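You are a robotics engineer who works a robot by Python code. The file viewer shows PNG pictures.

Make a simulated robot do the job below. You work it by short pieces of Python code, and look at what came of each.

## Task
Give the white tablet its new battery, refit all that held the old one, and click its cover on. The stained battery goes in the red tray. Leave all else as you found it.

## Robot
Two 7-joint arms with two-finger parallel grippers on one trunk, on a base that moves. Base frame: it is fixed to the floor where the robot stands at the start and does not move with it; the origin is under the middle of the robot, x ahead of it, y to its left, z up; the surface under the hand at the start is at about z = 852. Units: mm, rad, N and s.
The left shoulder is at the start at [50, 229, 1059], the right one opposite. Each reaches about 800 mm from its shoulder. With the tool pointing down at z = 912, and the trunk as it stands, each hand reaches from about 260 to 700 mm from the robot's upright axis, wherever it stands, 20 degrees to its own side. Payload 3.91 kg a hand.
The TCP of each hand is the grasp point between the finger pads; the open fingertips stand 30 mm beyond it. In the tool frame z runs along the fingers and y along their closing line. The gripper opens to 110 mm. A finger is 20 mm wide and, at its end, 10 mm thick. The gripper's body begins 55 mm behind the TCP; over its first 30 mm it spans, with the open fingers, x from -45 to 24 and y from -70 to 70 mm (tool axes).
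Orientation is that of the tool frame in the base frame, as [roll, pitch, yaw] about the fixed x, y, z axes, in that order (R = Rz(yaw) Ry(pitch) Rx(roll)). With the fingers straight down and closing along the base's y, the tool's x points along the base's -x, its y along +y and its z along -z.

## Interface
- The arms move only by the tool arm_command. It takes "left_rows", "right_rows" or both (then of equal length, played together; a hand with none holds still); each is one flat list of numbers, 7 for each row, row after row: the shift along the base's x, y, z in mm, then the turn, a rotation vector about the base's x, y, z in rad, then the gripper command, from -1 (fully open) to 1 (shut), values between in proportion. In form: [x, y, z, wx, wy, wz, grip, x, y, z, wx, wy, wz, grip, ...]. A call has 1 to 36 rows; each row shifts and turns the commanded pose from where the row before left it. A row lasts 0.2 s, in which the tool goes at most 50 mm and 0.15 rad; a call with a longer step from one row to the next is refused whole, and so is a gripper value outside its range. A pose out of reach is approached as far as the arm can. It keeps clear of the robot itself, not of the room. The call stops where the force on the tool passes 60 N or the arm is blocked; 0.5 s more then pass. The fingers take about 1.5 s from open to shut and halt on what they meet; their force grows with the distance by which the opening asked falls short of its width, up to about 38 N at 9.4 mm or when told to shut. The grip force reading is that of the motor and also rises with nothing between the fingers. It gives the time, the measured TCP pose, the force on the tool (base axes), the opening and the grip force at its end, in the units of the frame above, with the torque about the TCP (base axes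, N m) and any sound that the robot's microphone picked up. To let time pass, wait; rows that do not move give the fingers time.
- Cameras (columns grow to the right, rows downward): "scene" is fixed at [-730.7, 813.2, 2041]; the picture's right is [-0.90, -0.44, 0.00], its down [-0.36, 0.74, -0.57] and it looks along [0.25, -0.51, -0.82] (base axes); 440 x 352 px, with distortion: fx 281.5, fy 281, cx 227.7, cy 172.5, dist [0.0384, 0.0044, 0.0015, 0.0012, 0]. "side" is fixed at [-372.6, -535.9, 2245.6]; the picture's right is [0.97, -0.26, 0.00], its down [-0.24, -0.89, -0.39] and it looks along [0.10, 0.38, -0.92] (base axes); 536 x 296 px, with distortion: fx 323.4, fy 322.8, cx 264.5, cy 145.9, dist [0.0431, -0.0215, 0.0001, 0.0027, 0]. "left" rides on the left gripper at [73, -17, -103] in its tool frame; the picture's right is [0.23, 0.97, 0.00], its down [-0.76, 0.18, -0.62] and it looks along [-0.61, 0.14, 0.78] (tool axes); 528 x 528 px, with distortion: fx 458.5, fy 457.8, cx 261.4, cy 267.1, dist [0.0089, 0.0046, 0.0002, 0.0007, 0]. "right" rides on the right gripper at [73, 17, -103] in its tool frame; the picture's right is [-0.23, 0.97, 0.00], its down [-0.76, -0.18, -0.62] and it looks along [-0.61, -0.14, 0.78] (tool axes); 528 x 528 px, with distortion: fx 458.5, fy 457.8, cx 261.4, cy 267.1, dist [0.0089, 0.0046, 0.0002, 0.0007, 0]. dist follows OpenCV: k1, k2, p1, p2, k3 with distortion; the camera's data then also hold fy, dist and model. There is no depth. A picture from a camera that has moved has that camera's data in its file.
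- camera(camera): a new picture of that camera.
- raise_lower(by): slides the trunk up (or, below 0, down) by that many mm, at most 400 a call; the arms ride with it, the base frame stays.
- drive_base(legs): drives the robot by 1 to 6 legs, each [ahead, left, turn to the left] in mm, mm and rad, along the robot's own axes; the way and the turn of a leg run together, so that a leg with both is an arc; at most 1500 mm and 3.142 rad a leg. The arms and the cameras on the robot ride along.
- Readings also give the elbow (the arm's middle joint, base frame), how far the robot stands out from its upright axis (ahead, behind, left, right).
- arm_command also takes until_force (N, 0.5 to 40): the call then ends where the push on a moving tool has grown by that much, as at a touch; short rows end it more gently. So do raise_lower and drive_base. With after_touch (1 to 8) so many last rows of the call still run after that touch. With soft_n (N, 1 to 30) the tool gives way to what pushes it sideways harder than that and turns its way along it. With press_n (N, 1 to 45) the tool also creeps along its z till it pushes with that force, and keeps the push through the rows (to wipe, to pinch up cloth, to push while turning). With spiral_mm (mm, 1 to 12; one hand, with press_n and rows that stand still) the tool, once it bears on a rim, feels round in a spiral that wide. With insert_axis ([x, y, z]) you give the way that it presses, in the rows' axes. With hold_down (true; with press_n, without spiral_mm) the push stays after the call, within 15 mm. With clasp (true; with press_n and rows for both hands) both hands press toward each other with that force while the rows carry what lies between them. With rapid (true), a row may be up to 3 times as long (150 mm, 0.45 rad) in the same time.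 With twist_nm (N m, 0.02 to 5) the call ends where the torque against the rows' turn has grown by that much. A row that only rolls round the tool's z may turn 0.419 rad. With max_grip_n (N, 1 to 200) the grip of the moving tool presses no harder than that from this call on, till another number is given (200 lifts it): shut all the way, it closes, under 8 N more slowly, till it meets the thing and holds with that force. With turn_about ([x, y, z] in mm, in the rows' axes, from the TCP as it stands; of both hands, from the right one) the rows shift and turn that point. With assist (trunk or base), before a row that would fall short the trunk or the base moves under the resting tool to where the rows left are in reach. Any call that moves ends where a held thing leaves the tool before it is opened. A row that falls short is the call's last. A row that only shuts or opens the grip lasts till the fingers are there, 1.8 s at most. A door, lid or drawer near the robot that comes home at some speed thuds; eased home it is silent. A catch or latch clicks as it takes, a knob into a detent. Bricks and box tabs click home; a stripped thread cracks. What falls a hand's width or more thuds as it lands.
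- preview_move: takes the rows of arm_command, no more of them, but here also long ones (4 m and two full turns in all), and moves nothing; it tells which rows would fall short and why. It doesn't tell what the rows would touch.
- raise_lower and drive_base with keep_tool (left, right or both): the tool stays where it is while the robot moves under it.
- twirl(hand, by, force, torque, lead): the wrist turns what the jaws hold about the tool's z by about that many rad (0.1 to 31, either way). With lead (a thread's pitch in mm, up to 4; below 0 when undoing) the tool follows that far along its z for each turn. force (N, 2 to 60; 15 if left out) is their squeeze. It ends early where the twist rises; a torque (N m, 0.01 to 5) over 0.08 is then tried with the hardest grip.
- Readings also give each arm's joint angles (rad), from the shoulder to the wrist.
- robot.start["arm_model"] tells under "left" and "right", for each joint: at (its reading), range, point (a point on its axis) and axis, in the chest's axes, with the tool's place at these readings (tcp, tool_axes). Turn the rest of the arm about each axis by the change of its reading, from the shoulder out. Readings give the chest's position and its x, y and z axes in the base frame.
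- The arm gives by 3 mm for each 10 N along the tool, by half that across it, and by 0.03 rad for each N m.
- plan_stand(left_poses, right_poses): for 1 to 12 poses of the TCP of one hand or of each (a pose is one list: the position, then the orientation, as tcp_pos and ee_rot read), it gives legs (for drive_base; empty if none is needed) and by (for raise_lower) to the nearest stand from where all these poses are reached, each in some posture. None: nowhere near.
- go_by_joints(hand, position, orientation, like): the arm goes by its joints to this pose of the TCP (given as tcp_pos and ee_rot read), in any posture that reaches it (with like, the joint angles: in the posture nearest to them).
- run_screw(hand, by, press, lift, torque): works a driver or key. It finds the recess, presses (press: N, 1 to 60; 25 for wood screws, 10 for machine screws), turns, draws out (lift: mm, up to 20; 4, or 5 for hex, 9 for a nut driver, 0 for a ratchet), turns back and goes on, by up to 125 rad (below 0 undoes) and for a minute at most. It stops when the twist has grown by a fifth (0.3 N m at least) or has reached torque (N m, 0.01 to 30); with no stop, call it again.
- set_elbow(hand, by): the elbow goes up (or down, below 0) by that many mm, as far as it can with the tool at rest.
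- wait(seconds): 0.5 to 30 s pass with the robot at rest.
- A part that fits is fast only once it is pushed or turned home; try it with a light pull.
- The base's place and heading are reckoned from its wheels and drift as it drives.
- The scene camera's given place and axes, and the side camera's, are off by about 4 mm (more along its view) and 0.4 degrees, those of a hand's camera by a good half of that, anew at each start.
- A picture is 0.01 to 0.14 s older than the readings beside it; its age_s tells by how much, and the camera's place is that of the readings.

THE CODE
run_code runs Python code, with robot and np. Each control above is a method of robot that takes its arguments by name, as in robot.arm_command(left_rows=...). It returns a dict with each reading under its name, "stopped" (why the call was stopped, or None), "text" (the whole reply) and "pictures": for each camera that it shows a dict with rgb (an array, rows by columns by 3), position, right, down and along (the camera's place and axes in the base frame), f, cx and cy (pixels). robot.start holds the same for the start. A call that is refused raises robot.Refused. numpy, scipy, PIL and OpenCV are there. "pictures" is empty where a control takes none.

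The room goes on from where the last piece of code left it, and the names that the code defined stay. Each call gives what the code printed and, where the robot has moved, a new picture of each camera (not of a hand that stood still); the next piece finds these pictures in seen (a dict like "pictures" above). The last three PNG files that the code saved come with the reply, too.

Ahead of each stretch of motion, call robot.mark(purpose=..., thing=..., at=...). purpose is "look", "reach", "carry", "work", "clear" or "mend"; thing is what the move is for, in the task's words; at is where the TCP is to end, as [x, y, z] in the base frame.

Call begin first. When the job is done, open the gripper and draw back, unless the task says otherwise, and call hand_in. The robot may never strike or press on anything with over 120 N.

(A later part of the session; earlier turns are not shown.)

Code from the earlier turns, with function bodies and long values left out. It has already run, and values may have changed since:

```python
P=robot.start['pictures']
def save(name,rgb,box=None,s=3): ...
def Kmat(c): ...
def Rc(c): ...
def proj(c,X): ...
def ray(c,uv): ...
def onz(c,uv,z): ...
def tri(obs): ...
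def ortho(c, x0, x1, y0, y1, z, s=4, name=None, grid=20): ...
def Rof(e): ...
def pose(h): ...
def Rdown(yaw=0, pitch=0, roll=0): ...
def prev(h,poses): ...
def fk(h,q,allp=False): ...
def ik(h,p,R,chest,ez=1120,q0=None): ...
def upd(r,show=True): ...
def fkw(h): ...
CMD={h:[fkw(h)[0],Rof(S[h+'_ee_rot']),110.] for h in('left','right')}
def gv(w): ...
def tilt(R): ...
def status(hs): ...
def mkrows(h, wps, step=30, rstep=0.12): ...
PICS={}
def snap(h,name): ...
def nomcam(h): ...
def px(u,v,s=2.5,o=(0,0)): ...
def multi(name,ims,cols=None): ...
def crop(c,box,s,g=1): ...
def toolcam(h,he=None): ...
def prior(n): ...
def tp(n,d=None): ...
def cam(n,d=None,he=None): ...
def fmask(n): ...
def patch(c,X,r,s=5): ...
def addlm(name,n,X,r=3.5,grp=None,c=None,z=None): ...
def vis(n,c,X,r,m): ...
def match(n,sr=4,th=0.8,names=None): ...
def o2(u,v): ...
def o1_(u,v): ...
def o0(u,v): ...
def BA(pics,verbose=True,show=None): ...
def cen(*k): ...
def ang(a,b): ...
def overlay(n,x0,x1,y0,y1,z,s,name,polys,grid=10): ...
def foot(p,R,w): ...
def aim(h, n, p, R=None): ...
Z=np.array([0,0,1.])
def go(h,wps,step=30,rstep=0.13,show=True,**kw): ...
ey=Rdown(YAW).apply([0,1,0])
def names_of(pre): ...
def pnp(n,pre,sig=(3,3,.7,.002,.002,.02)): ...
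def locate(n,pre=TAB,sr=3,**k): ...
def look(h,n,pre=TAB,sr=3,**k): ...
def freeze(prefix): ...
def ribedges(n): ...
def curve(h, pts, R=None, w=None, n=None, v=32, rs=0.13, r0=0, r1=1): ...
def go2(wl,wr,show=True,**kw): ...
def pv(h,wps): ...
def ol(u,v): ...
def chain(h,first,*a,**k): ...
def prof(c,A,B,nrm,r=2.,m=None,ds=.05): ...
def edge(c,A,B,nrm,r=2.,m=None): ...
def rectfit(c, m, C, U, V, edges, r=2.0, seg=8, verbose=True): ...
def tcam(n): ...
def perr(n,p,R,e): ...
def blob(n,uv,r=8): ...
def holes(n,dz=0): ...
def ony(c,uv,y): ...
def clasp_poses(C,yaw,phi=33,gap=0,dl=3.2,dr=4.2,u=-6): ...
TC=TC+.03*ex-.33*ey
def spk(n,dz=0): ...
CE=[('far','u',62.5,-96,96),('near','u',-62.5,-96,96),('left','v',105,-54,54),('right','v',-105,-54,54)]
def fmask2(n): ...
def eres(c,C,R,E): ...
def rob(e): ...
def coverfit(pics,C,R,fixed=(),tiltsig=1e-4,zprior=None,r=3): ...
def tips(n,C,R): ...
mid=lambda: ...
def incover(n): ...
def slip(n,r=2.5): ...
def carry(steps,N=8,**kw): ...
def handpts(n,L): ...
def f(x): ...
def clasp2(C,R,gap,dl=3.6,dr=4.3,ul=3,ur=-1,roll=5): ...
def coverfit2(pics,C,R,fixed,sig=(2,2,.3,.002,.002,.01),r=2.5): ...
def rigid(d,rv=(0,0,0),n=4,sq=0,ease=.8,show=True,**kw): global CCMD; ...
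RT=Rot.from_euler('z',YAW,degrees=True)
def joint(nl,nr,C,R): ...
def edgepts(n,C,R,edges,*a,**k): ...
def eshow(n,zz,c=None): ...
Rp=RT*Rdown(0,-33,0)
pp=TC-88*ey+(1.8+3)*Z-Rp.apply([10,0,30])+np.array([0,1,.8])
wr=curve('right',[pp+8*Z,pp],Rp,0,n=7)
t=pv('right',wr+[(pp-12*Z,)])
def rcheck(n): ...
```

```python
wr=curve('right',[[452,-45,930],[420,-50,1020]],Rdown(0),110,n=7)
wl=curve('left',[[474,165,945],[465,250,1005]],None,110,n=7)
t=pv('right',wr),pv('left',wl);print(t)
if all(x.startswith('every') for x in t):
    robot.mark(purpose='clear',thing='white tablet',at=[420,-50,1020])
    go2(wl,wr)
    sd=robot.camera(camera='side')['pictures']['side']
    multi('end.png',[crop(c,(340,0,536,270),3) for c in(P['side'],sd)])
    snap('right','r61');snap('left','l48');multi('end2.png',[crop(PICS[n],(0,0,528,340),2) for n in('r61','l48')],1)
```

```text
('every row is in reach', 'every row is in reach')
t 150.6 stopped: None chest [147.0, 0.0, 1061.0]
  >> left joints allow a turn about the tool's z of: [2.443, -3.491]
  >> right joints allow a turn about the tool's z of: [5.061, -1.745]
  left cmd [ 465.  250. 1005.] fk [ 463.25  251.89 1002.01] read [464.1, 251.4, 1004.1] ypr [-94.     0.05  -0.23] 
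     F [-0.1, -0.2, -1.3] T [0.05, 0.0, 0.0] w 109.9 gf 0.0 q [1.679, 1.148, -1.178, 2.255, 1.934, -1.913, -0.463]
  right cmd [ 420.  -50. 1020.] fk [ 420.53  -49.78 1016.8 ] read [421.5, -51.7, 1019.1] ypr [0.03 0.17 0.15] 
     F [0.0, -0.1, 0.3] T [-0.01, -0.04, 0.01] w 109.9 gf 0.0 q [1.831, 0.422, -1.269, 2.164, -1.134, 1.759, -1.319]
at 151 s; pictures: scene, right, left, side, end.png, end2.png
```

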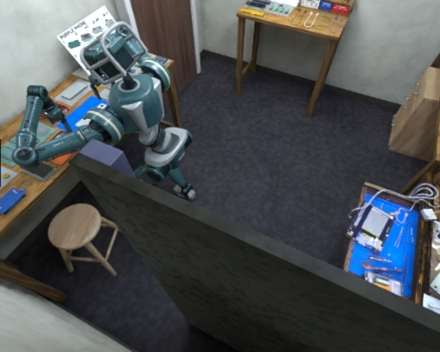

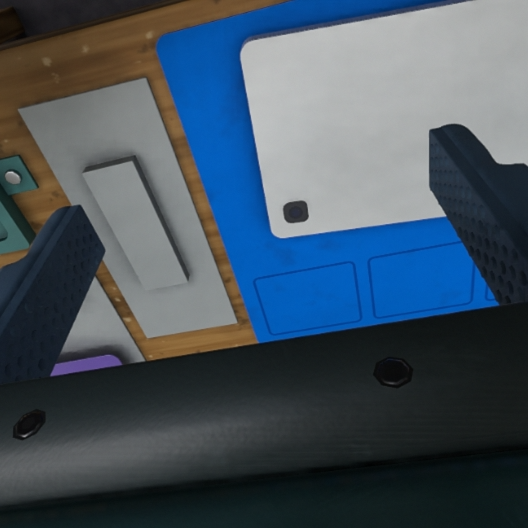

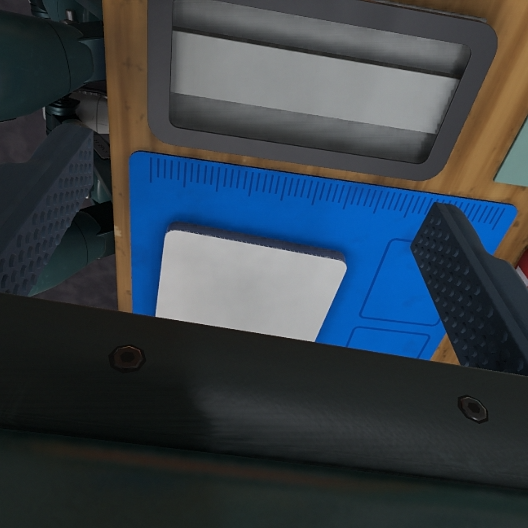

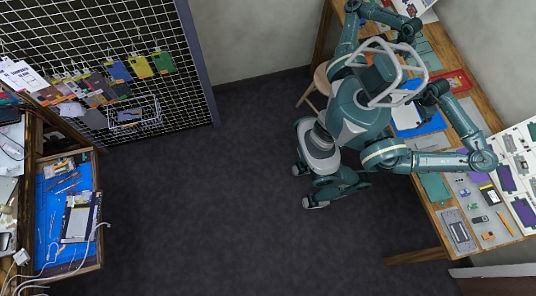

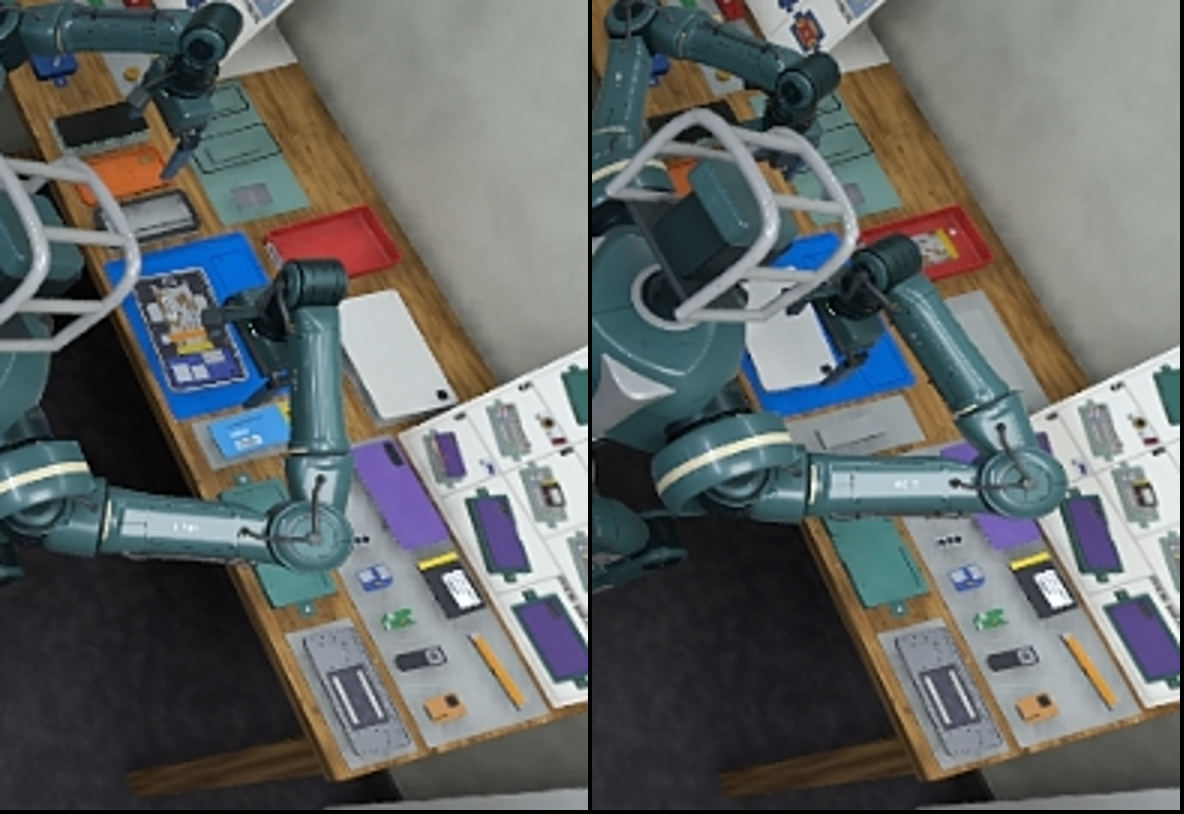

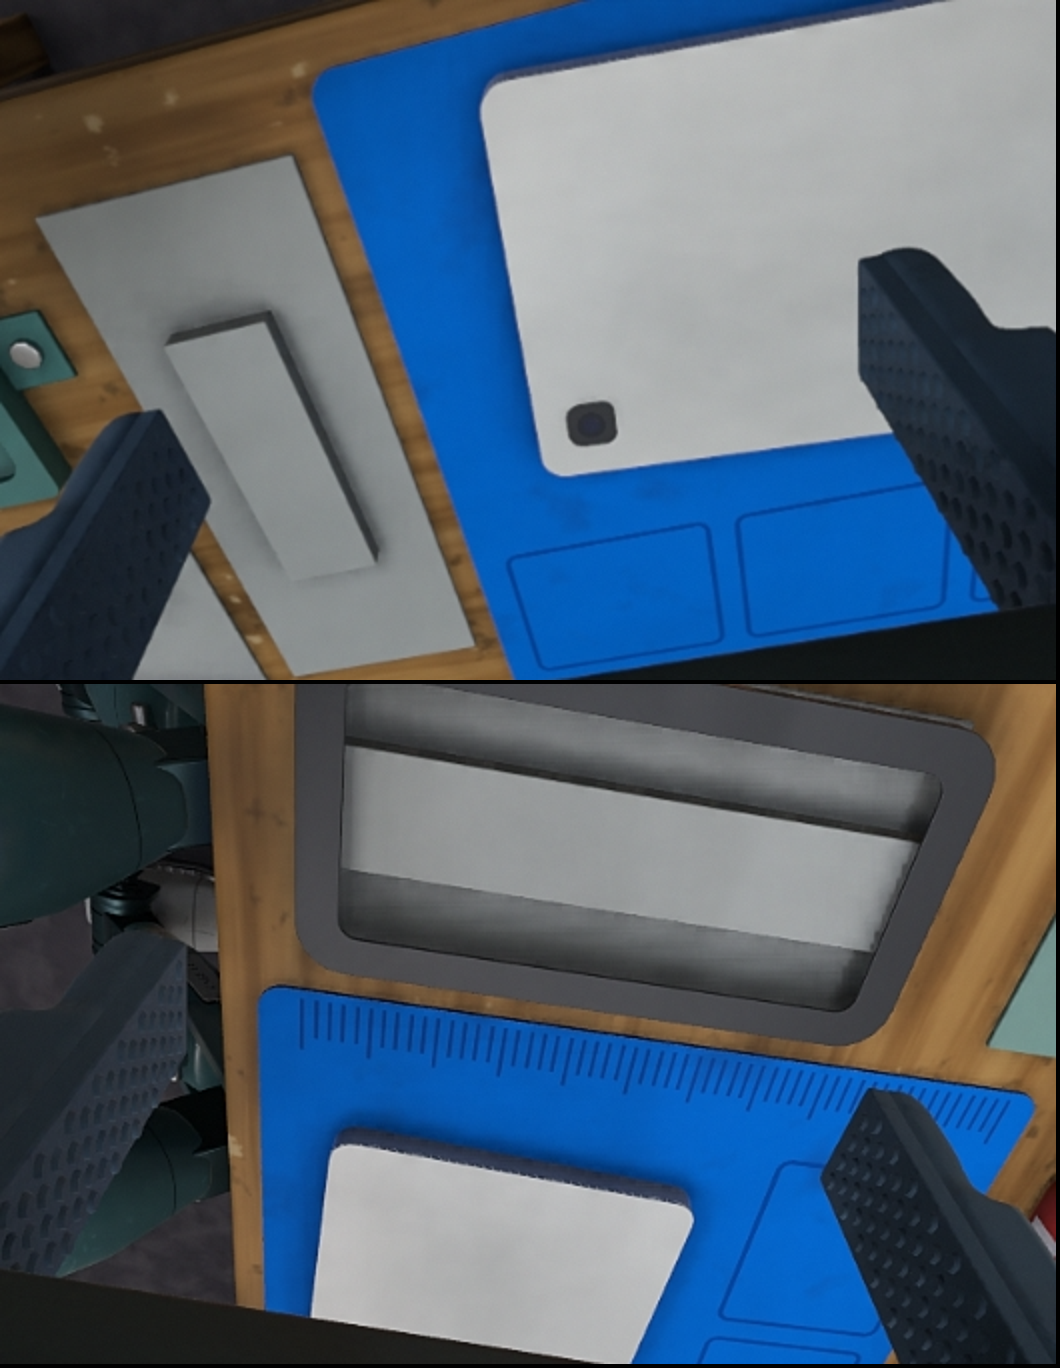

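Request:
hand_in()

```text
Handed in.
```

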